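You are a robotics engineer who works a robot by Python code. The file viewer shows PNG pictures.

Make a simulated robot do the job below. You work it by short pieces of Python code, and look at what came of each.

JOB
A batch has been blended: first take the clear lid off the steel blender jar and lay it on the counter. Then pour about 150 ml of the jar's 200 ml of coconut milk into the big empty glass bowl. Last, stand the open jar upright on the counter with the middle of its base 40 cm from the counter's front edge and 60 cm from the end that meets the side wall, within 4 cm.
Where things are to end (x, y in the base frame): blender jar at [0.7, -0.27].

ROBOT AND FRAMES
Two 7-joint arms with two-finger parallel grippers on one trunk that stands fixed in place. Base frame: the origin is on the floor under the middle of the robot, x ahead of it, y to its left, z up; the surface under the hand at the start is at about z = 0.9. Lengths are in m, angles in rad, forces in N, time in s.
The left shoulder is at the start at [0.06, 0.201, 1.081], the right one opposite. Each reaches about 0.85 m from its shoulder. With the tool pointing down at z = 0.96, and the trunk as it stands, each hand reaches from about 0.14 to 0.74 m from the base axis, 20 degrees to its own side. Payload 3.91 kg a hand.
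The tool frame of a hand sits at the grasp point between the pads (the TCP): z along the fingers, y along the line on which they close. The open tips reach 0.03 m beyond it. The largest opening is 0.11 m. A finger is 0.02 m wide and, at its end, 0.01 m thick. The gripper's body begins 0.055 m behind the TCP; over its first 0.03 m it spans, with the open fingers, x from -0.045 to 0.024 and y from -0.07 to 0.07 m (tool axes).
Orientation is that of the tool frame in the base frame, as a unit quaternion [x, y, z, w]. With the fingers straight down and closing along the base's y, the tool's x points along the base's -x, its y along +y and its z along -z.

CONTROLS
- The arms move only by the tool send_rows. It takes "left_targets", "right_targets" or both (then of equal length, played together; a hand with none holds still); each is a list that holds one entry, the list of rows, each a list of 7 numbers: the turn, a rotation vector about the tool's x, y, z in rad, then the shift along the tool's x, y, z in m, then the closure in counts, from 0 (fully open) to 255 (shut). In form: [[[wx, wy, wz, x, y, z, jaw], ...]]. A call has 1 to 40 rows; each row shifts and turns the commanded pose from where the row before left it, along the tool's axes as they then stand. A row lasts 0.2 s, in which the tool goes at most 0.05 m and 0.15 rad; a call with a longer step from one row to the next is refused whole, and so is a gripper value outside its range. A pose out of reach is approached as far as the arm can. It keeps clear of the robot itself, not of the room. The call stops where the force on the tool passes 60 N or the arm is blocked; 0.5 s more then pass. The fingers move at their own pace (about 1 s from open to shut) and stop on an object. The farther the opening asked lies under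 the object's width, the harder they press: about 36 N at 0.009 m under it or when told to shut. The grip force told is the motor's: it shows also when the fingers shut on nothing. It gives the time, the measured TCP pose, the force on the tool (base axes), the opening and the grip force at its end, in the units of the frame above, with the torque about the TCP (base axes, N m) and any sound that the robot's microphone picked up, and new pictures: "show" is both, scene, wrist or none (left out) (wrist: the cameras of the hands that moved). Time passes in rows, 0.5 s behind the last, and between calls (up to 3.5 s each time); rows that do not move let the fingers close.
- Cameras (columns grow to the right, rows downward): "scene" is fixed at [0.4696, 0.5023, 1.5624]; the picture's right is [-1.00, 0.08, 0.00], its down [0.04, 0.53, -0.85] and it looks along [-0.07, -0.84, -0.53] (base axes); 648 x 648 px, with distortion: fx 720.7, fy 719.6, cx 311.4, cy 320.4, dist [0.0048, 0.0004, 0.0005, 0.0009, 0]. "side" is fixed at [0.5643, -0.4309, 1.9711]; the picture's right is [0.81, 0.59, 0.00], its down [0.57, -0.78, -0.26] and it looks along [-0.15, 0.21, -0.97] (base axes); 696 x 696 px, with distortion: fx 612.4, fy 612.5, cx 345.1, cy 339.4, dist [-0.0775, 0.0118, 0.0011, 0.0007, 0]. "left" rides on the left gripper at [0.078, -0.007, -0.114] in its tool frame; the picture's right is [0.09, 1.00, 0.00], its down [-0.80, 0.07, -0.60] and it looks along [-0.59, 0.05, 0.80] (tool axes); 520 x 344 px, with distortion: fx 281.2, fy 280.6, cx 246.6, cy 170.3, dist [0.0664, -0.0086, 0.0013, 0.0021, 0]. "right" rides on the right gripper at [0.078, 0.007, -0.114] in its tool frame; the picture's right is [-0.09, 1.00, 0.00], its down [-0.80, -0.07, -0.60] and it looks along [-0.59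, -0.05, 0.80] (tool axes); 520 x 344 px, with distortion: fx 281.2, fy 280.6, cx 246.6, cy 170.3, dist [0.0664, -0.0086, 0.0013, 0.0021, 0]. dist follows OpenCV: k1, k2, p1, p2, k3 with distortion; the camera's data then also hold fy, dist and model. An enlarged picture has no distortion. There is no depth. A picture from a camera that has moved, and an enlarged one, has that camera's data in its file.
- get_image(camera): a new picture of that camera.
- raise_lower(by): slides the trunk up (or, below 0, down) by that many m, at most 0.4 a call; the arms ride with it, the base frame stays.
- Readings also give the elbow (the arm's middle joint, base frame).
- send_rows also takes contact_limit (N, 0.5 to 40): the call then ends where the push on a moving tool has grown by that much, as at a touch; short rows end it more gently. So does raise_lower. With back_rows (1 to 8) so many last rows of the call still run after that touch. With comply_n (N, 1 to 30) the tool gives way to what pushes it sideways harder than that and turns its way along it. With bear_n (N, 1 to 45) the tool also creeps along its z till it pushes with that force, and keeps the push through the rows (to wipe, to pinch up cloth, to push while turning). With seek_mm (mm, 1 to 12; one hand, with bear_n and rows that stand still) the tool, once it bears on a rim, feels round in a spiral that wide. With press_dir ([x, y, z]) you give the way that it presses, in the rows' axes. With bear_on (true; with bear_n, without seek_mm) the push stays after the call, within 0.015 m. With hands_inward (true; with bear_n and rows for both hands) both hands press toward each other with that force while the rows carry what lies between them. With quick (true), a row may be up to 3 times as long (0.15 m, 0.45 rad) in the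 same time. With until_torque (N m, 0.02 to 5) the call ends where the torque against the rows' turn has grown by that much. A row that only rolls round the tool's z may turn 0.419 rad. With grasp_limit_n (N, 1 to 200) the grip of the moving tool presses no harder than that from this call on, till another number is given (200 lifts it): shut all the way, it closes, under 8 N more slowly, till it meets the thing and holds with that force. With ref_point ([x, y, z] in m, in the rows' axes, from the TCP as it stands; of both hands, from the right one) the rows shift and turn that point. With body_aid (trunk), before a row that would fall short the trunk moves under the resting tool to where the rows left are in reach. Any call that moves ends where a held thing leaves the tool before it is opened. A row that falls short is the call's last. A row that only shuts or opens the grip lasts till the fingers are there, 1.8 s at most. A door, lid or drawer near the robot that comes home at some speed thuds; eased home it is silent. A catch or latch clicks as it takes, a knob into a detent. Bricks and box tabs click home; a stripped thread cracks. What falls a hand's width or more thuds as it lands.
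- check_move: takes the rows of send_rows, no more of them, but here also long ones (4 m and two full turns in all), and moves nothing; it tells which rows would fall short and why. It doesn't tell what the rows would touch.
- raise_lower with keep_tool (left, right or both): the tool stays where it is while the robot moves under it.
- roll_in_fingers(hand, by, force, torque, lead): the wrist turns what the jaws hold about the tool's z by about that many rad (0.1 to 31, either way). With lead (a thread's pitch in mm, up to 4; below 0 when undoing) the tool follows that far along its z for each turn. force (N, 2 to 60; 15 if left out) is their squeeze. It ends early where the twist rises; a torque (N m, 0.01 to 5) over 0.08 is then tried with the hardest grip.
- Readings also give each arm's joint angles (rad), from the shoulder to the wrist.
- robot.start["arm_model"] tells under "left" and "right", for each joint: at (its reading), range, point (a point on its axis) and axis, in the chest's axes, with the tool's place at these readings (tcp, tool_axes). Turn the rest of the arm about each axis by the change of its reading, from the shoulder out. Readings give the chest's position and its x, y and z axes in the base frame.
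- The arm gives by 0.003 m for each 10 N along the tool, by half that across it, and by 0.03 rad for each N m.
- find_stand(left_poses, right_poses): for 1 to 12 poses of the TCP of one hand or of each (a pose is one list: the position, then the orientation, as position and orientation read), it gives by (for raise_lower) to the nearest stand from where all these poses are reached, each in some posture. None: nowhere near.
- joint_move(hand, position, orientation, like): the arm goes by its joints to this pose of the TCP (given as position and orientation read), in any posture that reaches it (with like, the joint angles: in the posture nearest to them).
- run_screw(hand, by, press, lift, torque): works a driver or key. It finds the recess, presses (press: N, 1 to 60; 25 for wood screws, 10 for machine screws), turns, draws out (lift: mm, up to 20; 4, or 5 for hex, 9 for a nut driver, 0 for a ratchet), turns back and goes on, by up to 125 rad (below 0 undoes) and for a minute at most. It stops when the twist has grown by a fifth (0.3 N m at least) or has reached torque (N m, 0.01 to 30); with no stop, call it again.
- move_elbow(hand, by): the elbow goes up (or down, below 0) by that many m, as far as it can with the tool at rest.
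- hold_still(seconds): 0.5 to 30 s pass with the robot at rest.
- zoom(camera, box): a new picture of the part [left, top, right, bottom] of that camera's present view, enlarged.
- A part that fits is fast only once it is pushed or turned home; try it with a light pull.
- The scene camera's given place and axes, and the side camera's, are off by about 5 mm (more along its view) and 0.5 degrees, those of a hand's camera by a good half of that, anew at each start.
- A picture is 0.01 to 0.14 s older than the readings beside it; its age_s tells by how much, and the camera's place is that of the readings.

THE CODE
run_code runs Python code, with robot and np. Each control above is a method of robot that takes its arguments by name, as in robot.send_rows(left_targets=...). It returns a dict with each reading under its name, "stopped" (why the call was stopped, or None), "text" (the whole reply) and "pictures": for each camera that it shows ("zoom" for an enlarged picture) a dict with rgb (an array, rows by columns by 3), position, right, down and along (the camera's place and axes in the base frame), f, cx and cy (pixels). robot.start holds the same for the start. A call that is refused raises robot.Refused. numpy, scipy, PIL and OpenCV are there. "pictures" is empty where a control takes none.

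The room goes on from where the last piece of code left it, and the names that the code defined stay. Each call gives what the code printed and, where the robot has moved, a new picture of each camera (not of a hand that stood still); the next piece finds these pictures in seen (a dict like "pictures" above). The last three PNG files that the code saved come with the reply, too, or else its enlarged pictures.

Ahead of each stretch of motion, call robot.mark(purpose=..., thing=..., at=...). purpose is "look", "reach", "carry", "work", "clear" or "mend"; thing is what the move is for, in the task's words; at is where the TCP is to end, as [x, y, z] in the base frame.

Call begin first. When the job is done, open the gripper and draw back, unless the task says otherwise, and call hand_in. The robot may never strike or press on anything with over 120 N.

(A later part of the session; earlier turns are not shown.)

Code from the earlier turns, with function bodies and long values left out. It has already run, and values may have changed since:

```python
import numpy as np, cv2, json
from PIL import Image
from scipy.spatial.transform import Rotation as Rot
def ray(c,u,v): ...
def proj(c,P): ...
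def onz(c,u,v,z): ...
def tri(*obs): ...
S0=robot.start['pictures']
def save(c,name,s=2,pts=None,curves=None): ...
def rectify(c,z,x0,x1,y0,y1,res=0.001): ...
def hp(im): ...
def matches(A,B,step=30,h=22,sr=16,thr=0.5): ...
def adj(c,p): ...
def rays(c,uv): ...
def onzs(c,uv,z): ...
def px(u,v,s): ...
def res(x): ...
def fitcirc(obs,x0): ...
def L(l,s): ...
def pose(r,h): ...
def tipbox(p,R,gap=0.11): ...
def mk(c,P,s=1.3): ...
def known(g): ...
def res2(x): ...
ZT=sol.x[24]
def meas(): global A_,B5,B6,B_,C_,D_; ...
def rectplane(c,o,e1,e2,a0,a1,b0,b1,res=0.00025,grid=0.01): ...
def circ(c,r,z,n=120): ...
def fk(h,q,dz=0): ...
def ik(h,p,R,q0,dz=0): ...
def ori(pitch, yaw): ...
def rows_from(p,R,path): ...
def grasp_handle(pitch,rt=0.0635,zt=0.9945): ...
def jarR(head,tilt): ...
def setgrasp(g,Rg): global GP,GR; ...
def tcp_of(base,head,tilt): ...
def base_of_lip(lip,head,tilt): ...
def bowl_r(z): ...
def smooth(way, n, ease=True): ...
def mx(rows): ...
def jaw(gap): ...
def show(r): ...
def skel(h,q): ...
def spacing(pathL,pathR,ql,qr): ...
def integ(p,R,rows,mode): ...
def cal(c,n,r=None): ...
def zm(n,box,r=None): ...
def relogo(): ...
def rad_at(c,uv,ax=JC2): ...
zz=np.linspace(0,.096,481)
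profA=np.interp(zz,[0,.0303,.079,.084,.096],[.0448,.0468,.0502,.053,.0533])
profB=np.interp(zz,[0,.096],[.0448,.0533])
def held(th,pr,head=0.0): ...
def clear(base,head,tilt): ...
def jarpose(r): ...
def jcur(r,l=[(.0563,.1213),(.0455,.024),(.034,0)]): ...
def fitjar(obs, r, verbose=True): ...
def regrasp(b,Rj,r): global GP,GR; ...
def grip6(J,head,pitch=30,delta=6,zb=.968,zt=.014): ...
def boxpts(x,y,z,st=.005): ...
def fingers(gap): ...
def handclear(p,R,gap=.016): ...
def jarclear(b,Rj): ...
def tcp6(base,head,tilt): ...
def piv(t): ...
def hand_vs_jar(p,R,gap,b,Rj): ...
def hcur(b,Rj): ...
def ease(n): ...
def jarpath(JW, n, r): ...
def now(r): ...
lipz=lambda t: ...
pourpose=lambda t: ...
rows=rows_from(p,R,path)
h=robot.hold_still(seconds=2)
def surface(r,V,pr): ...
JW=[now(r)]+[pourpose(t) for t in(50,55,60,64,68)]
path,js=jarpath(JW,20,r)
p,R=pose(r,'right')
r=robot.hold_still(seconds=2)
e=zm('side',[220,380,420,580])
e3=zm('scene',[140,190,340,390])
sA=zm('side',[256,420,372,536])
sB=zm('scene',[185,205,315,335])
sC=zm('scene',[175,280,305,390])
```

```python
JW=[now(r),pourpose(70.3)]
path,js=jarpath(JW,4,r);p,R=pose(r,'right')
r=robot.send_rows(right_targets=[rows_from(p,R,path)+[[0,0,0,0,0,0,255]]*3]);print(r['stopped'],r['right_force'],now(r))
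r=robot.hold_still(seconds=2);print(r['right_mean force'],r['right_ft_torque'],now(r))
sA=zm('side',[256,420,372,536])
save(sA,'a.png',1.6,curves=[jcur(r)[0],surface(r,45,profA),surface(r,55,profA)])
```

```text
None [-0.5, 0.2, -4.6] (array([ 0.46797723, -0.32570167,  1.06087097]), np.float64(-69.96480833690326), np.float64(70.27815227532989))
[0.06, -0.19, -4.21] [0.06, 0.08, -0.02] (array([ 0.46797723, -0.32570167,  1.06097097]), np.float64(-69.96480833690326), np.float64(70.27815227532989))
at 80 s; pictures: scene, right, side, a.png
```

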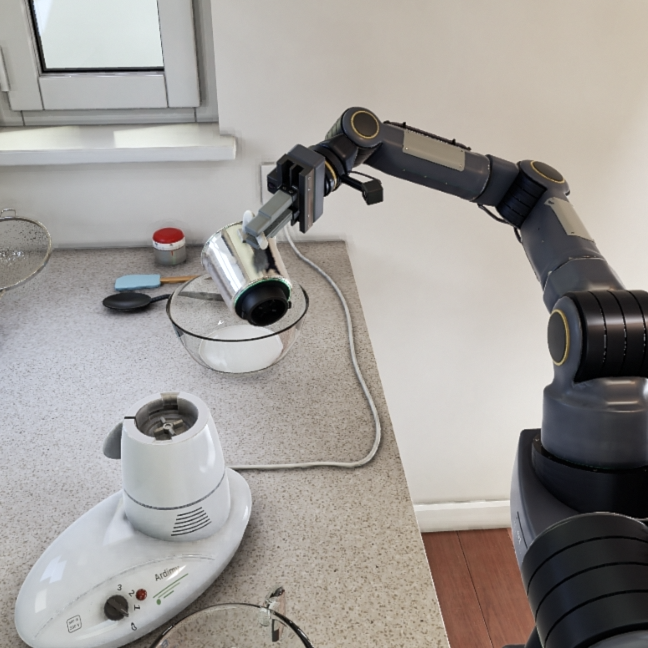

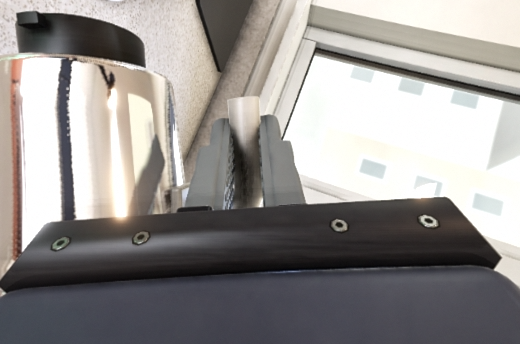

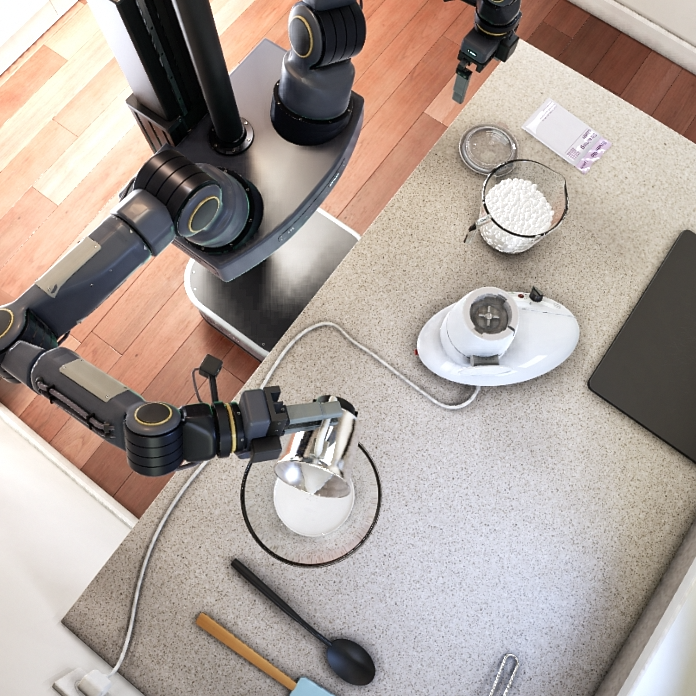

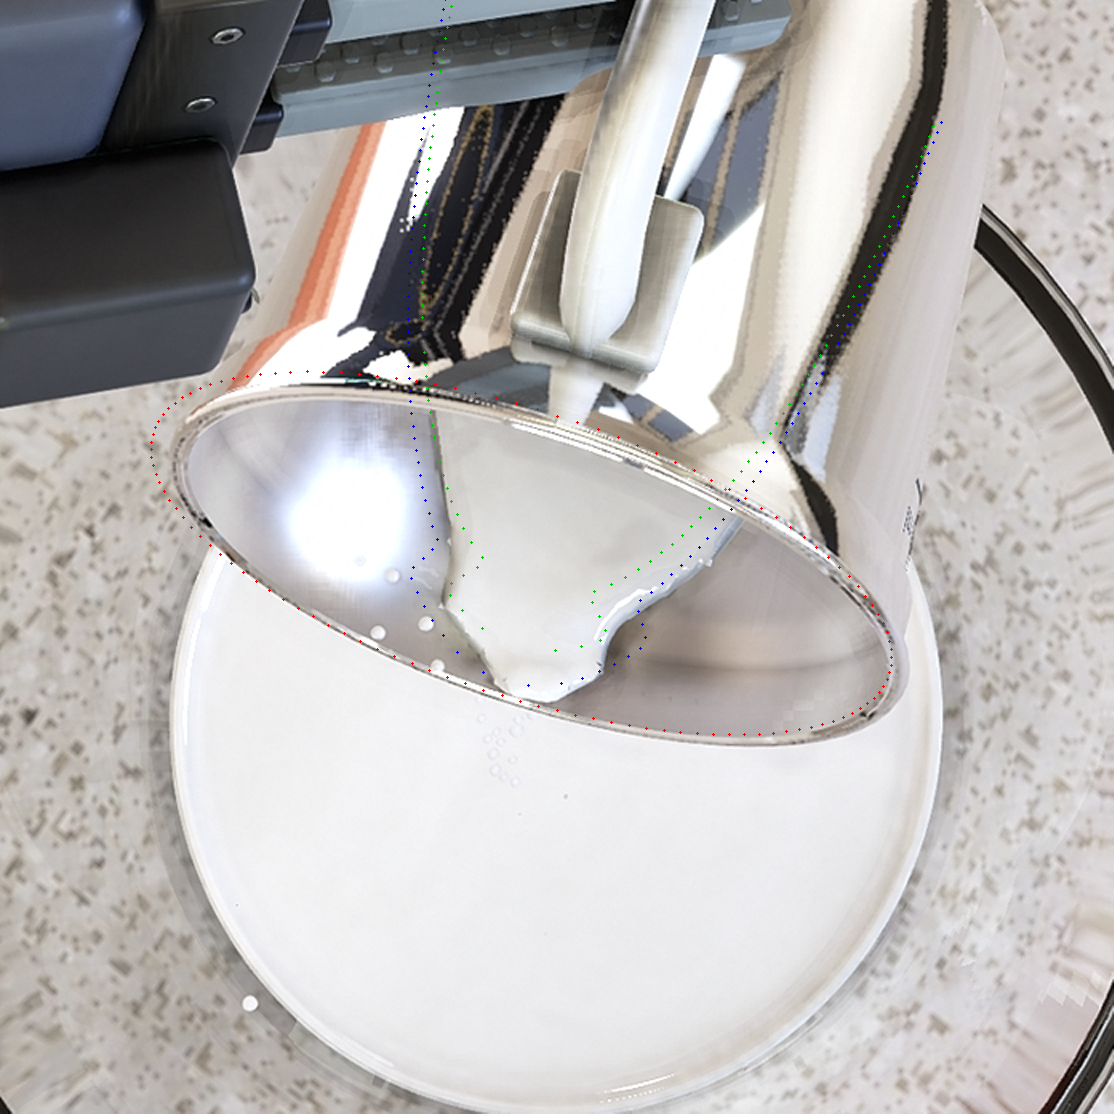

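```python
HF=-48.5;TG=np.array([.702,-.268])
JW=[now(r),pourpose(58),pourpose(44),([.483,-.347,1.046],-69,27),([.545,-.335,1.045],-62,8),([.64,-.298,1.035],-53,0),([.692,-.272,1.005],HF,0),([*TG,.975],HF,0)]
path,js=jarpath(JW,32,r);p,R=pose(r,'right');rows=rows_from(p,R,path);print(mx(rows))
cl=[{**jarclear(x[:3],jarR(x[3],x[4])),**handclear(a,b_)} for (a,b_,_),x in zip(path,js)]
print({k:min(c[k] for c in cl) for k in cl[0]})
for z in(.975,.95,.925,ZT):print(handclear(*tcp_of([*TG,z],HF,0),.03))
chk=robot.check_move(right_targets=[rows_from(p,R,path+[(*tcp_of([*TG,ZT],HF,0),255)])])['text'];print(chk)
if min(c['jbowl'] for c in cl)>.012 and min(c['blend'] for c in cl)>.02 and 'every row' in chk:
    robot.mark(purpose='carry',thing='blender jar (to its place on the counter)',at=tcp_of([*TG,ZT],HF,0)[0].round(3).tolist())
    r=robot.send_rows(right_targets=[rows]);show(r);print(now(r))
```

```text
(np.float64(0.02), np.float64(0.094))
{'jbowl': 0.016, 'jblend': 0.095, 'jjug': 0.352, 'bowl': 0.044, 'blend': 0.031, 'z': 0.116}
{'bowl': 0.044, 'blend': 0.024, 'z': 0.116}
{'bowl': 0.042, 'blend': 0.024, 'z': 0.091}
{'bowl': 0.042, 'blend': 0.019, 'z': 0.066}
{'bowl': 0.039, 'blend': 0.019, 'z': 0.043}
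every row is in reach
time: 91.1
left_position: [0.3194, 0.3072, 1.0701]
left_orientation: [0.017, 1.0, 0.0, -0.002]
left_force: [0.0, 0.6, 0.5]
left_ft_torque: [-0.04, 0.0, -0.01]
left_finger_gap: 0.1098
left_finger_force: 0.1
left_joint angles: [-0.314, -0.098, -0.408, 2.044, -0.421, 1.187, 0.033]
left_elbow: [0.0296, 0.3247, 1.3903]
right_position: [0.6316, -0.2054, 1.0445]
right_orientation: [-0.254, 0.834, 0.12, 0.474]
right_force: [0.7, 0.0, -5.5]
right_ft_torque: [0.23, 0.28, -0.01]
right_finger_gap: 0.0132
right_finger_force: 36.2
right_joint angles: [0.927, 0.972, 1.285, 1.676, -1.438, 0.459, 0.147]
right_elbow: [0.2289, -0.4779, 1.1828]
right joints allow a turn about the tool's z of: [5.061, -3.142]
trunk travel left (down, up): [-0.526, 0.064]
chest position: [0.0026, -0.0007, 1.0799]
chest axes: [[1.0, 0.0, -0.0018], [0.0, 1.0, 0.0004], [0.0018, -0.0004, 1.0]]
(array([ 0.70251058, -0.26740671,  0.97345835]), np.float64(-48.32055159763139), np.float64(0.1361856705361105))
at 91 s; pictures: scene, right, side
```

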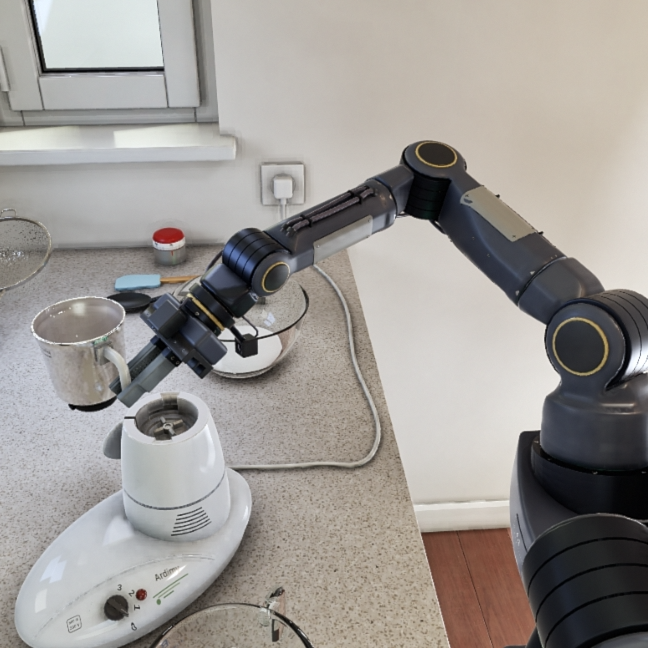

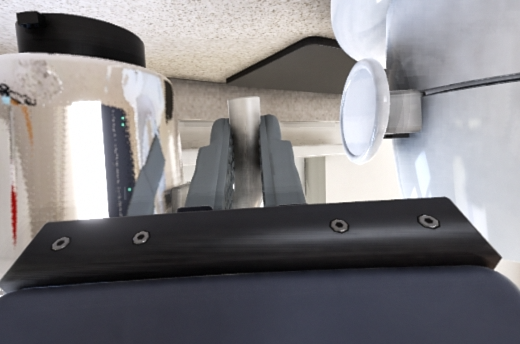

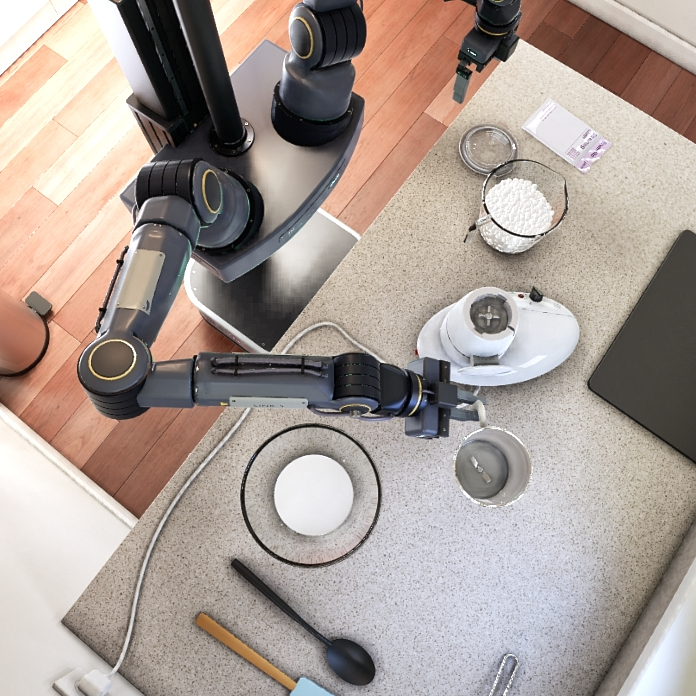

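```python
HF=-46.5;TG=np.array([.701,-.270])
print([handclear(*tcp_of([*TG,z],HF,0),.03) for z in(.95,.925,ZT)])
JW=[now(r),([*TG,.945],HF,0),([*TG,.915],HF,0)]
path,js=jarpath(JW,9,r);p,R=pose(r,'right')
r=robot.send_rows(right_targets=[rows_from(p,R,path)]);print(r['stopped'],r['right_force'],r['right_elbow'],now(r))
if r['stopped'] is None:
    p,R=pose(r,'right')
    path=[(p-[0,0,d],R,255) for d in(.003,.006,.009,.011,.013,.0145,.016,.0175,.019,.0205)]
    r=robot.send_rows(right_targets=[rows_from(p,R,path)],contact_limit=3.5);show(r);print(now(r))
e=zm('side',[370,340,570,540]);save(e,'a.png',1.4,curves=jcur(r))
```

```text
[{'bowl': 0.033, 'blend': 0.026, 'z': 0.091}, {'bowl': 0.033, 'blend': 0.026, 'z': 0.066}, {'bowl': 0.034, 'blend': 0.026, 'z': 0.043}]
None [-0.3, 0.3, -4.2] [0.2275, -0.4823, 1.1473] (array([ 0.70094355, -0.27280806,  0.91607138]), np.float64(-46.79948147102329), np.float64(-0.15436000706472863))
time: 95.7
left_position: [0.3194, 0.3072, 1.0702]
left_orientation: [0.017, 1.0, 0.0, -0.002]
left_force: [-0.5, 0.2, -0.5]
left_ft_torque: [-0.02, 0.03, 0.0]
left_finger_gap: 0.1098
left_finger_force: 0.1
left_joint angles: [-0.314, -0.096, -0.408, 2.046, -0.421, 1.183, 0.031]
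left_elbow: [0.0277, 0.3235, 1.3939]
right_position: [0.6274, -0.2096, 0.9714]
right_orientation: [-0.269, 0.828, 0.122, 0.476]
right_force: [0.8, -0.3, -3.8]
right_ft_torque: [0.1, 0.19, -0.01]
right_finger_gap: 0.0132
right_finger_force: 35.8
right_joint angles: [0.958, 1.091, 1.173, 1.7, -1.604, 0.335, 0.161]
right_elbow: [0.2326, -0.4868, 1.1422]
right joints allow a turn about the tool's z of: [2.793, -3.142]
trunk travel left (down, up): [-0.525, 0.065]
chest position: [0.0024, -0.0004, 1.0822]
chest axes: [[1.0, -0.0001, -0.0017], [0.0001, 1.0, 0.0004], [0.0017, -0.0004, 1.0]]
stopped in row 9 (right hand): the force on the tool changed by as much as was asked; the commanded pose now lies on the row's line, as far along as the tool got
(array([ 0.70093515, -0.270069  ,  0.90171399]), np.float64(-46.63067811082557), np.float64(-0.6698256092502021))
at 96 s; pictures: scene, right, side, a.png
```

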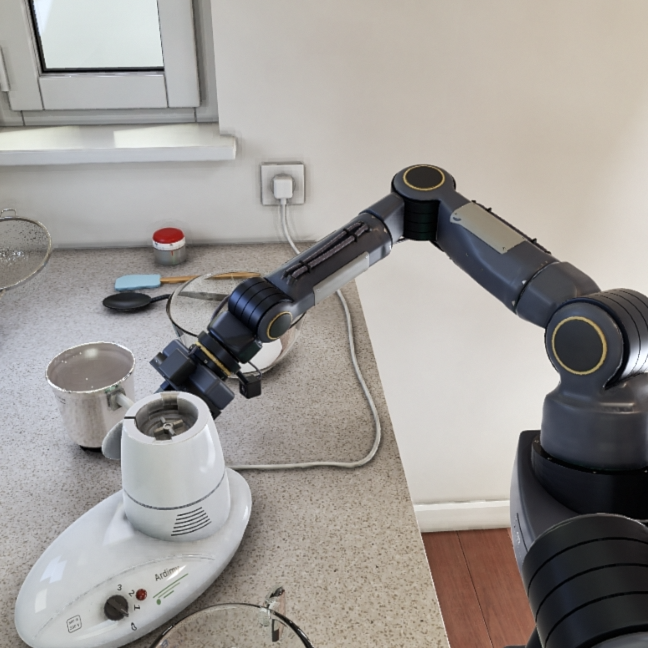

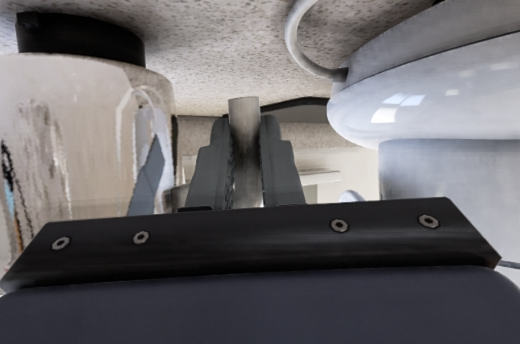

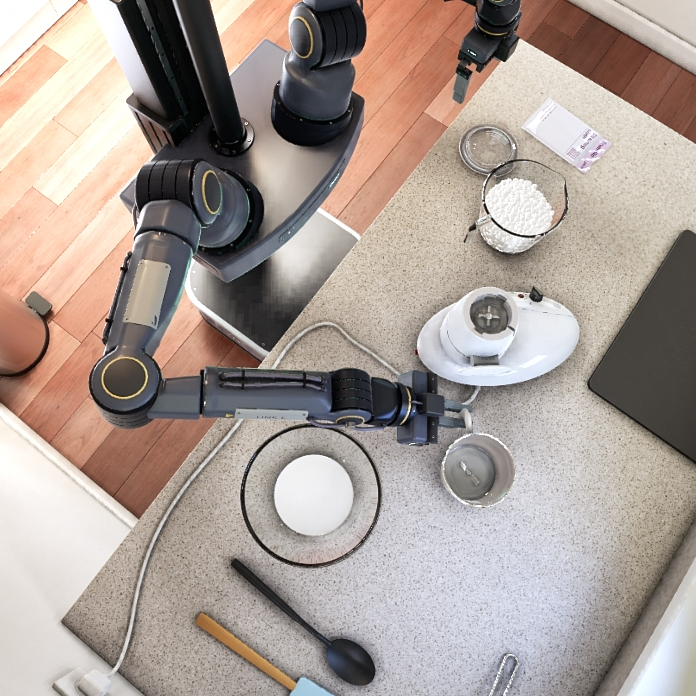

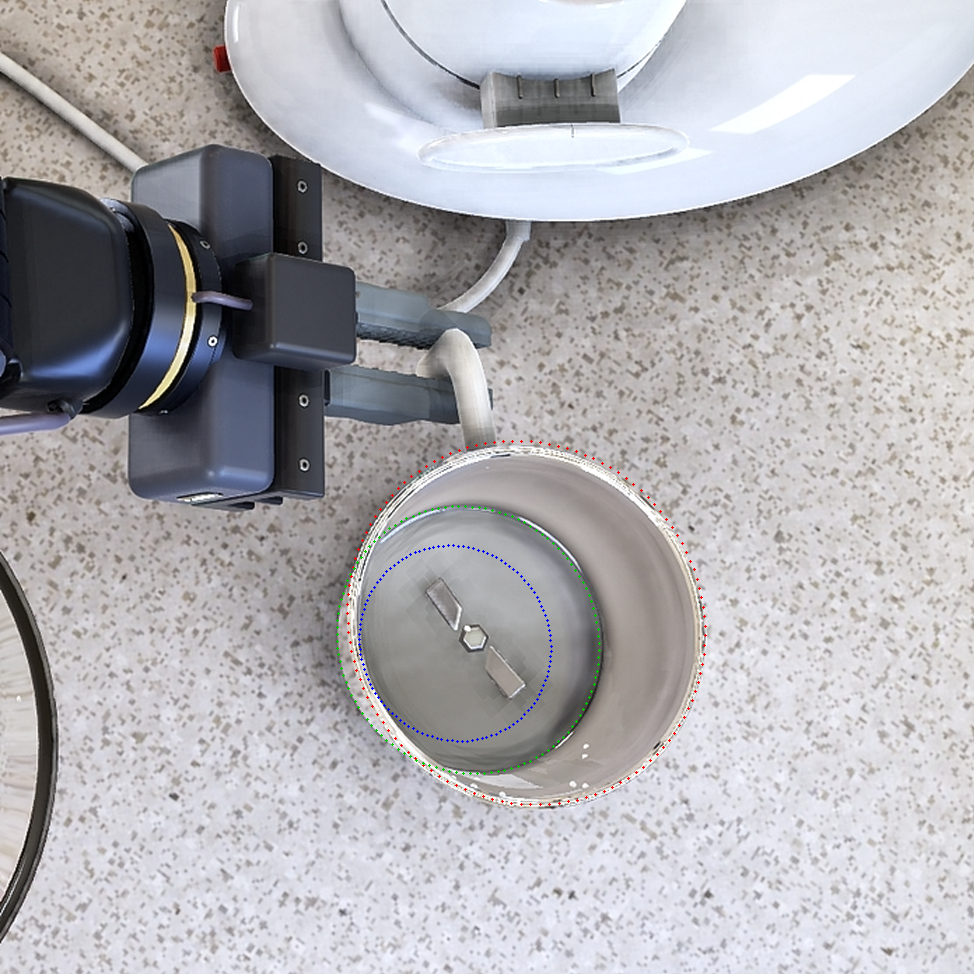

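```python
p,R=pose(r,'right');bF,RjF=jarpose(r);bF=np.r_[bF[:2],ZT];RjF=jarR(-46.6,0)
j=jaw(.028);p1=p-[0,0,.001]
back=R.apply([0,0,-1])
endp=np.array([.50,-.275,1.13])
way=[(p1,R,j),(p1+back*.02,R,j),(p1+back*.04+[0,0,.004],R,j),(p1+back*.07+[0,0,.045],R,jaw(.04)),(endp,ori(42,30),0)]
path=[(p1,R,255),(p1,R,j)]+smooth(way,16)
print([(hand_vs_jar(a,b_,.11*(1-c/255),bF,RjF),*handclear(a,b_,.11*(1-c/255)).values()) for a,b_,c in path[1:]])
rows=rows_from(p,R,path);print(mx(rows));chk=robot.check_move(right_targets=[rows])['text'];print(chk)
ok=all(min(handclear(a,b_,.11*(1-c/255))[k] for k in('bowl','blend'))>.015 for a,b_,c in path[1:]) and 'every row' in chk
if ok:
    robot.mark(purpose='clear',thing='blender jar',at=endp.tolist())
    r=robot.send_rows(right_targets=[rows]);show(r)
```

```text
[(0.005, 0.033, 0.026, 0.04), (0.004, 0.033, 0.027, 0.041), (0.005, 0.034, 0.03, 0.043), (0.004, 0.031, 0.03, 0.049), (0.007, 0.026, 0.029, 0.058), (0.015, 0.023, 0.033, 0.072), (0.023, 0.021, 0.032, 0.09), (0.027, 0.022, 0.034, 0.109), (0.037, 0.032, 0.034, 0.126), (0.049, 0.047, 0.042, 0.142), (0.064, 0.065, 0.056, 0.157), (0.082, 0.084, 0.074, 0.17), (0.1, 0.096, 0.092, 0.182), (0.116, 0.098, 0.102, 0.192), (0.127, 0.099, 0.109, 0.198), (0.132, 0.1, 0.112, 0.2), (0.134, 0.101, 0.113, 0.201)]
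(np.float64(0.02), np.float64(0.045))
every row is in reach
time: 99.7
left_position: [0.3193, 0.3071, 1.0702]
left_orientation: [0.017, 1.0, 0.0, -0.002]
left_force: [0.4, 0.3, 1.1]
left_ft_torque: [0.01, 0.0, 0.0]
left_finger_gap: 0.1098
left_finger_force: 0.1
left_joint angles: [-0.312, -0.093, -0.41, 2.044, -0.419, 1.182, 0.031]
left_elbow: [0.0295, 0.3263, 1.3917]
right_position: [0.4999, -0.2768, 1.1314]
right_orientation: [-0.232, 0.884, 0.109, 0.392]
right_force: [0.0, 0.2, 0.2]
right_ft_torque: [0.02, 0.0, 0.02]
right_finger_gap: 0.1088
right_finger_force: 0.1
right_joint angles: [1.424, 0.74, 1.782, 1.852, -0.986, 0.831, -0.049]
right_elbow: [0.0955, -0.4997, 1.2391]
right joints allow a turn about the tool's z of: [4.014, -3.142]
trunk travel left (down, up): [-0.525, 0.065]
chest position: [0.0011, -0.0001, 1.0803]
chest axes: [[1.0, 0.0, -0.001], [0.0, 1.0, 0.0004], [0.001, -0.0004, 1.0]]
at 100 s; pictures: scene, right, side
```

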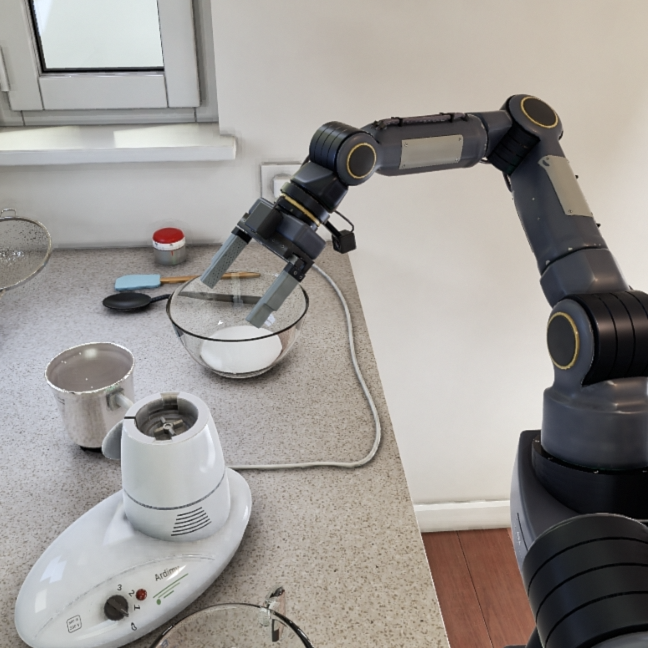

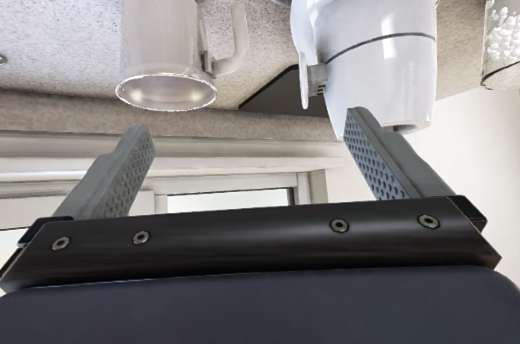

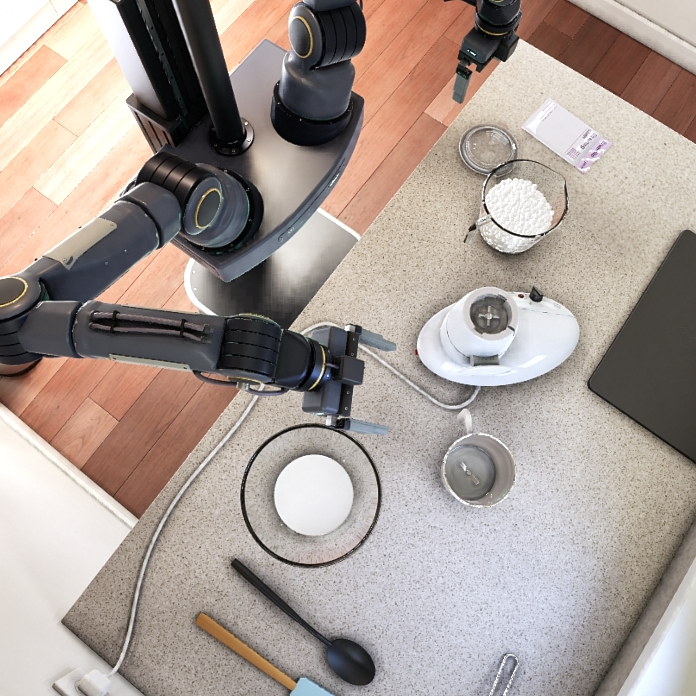

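```python
fa=zm('side',[420,400,536,516]);fb=zm('scene',[30,330,160,460])
cur=[circ([.701,-.27],.0563,ZT+.1213),circ([.701,-.27],.031,ZT),circ([.701,-.27],.0452,.9263+.008)]
def mk2(c):
    im=c['rgb'].copy()
    for P,col in zip(cur,[(255,0,0),(0,0,255),(0,200,0)]):
        for u,v in proj(c,P):cv2.circle(im,(int(round(u)),int(round(v))),1,col,-1)
    return im[:648,:]
Image.fromarray(np.hstack([mk2(fa),mk2(fb)])).save('a.png')
n=robot.get_image(camera='side')['pictures']['side']['rgb']
d=np.abs(cv2.GaussianBlur(n,(0,0),1).astype(int)-cv2.GaussianBlur(S0['side']['rgb'],(0,0),1)).max(2)
Image.fromarray(np.clip(d*4,0,255).astype(np.uint8)).save('b.png')
save(zm('side',[200,380,450,610]),'c.png',1.4)
```

```text
at 100 s; pictures: a.png, b.png, c.png
```

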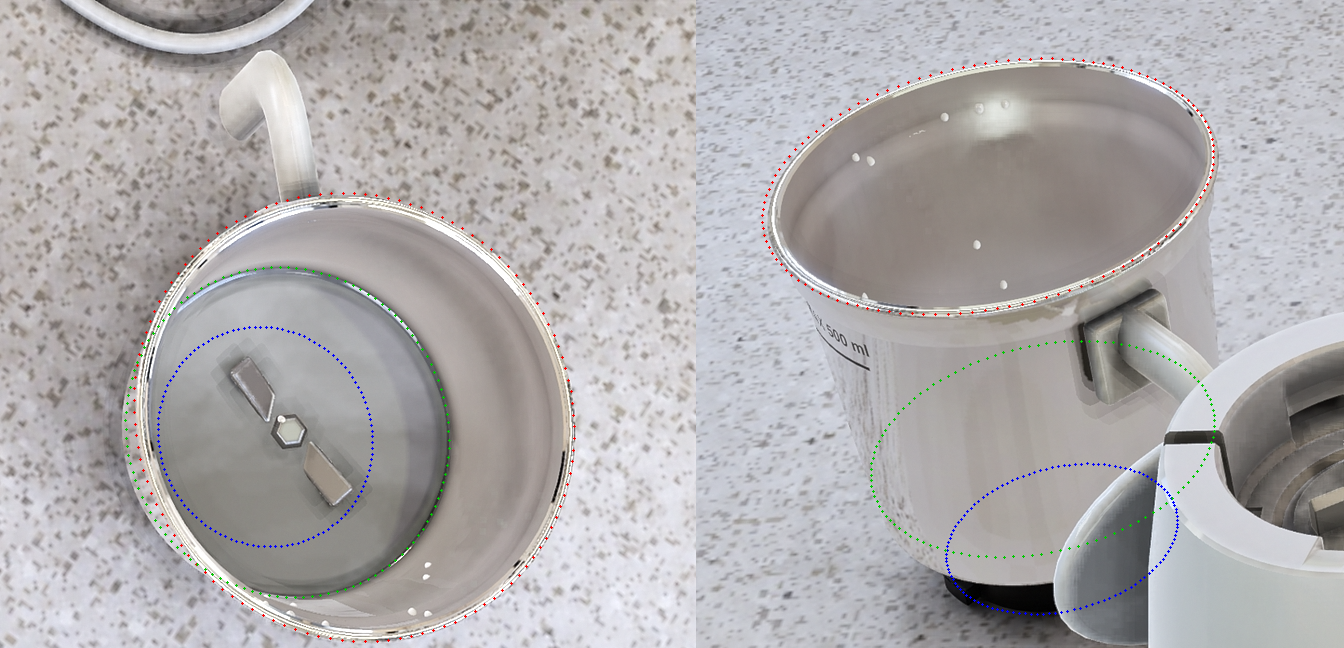

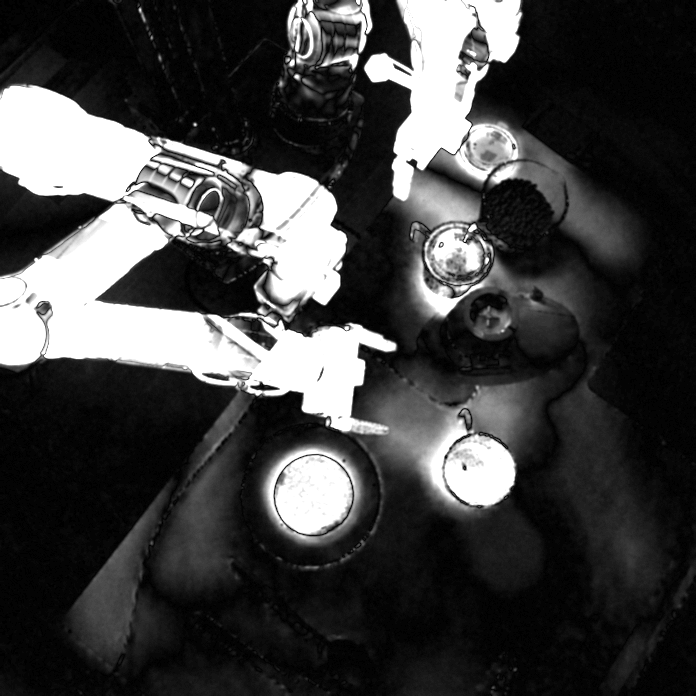

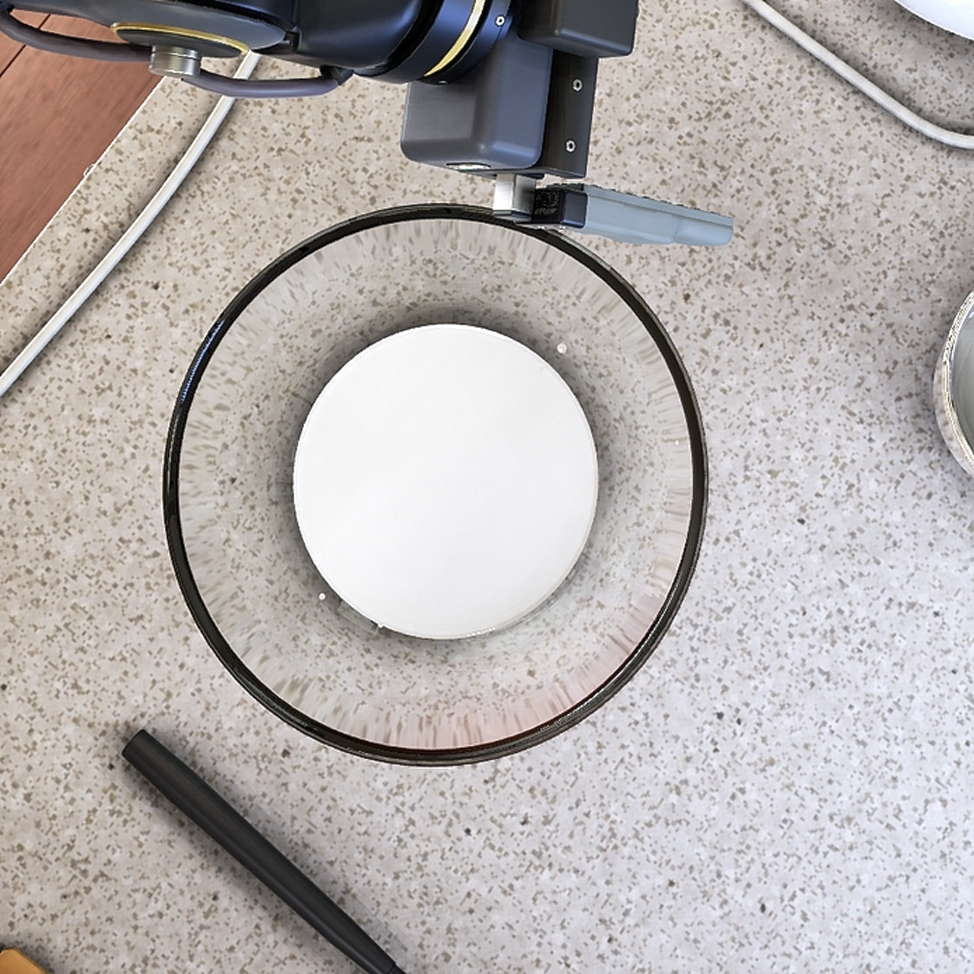

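Request:
hand_in()

```text
Handed in.
```

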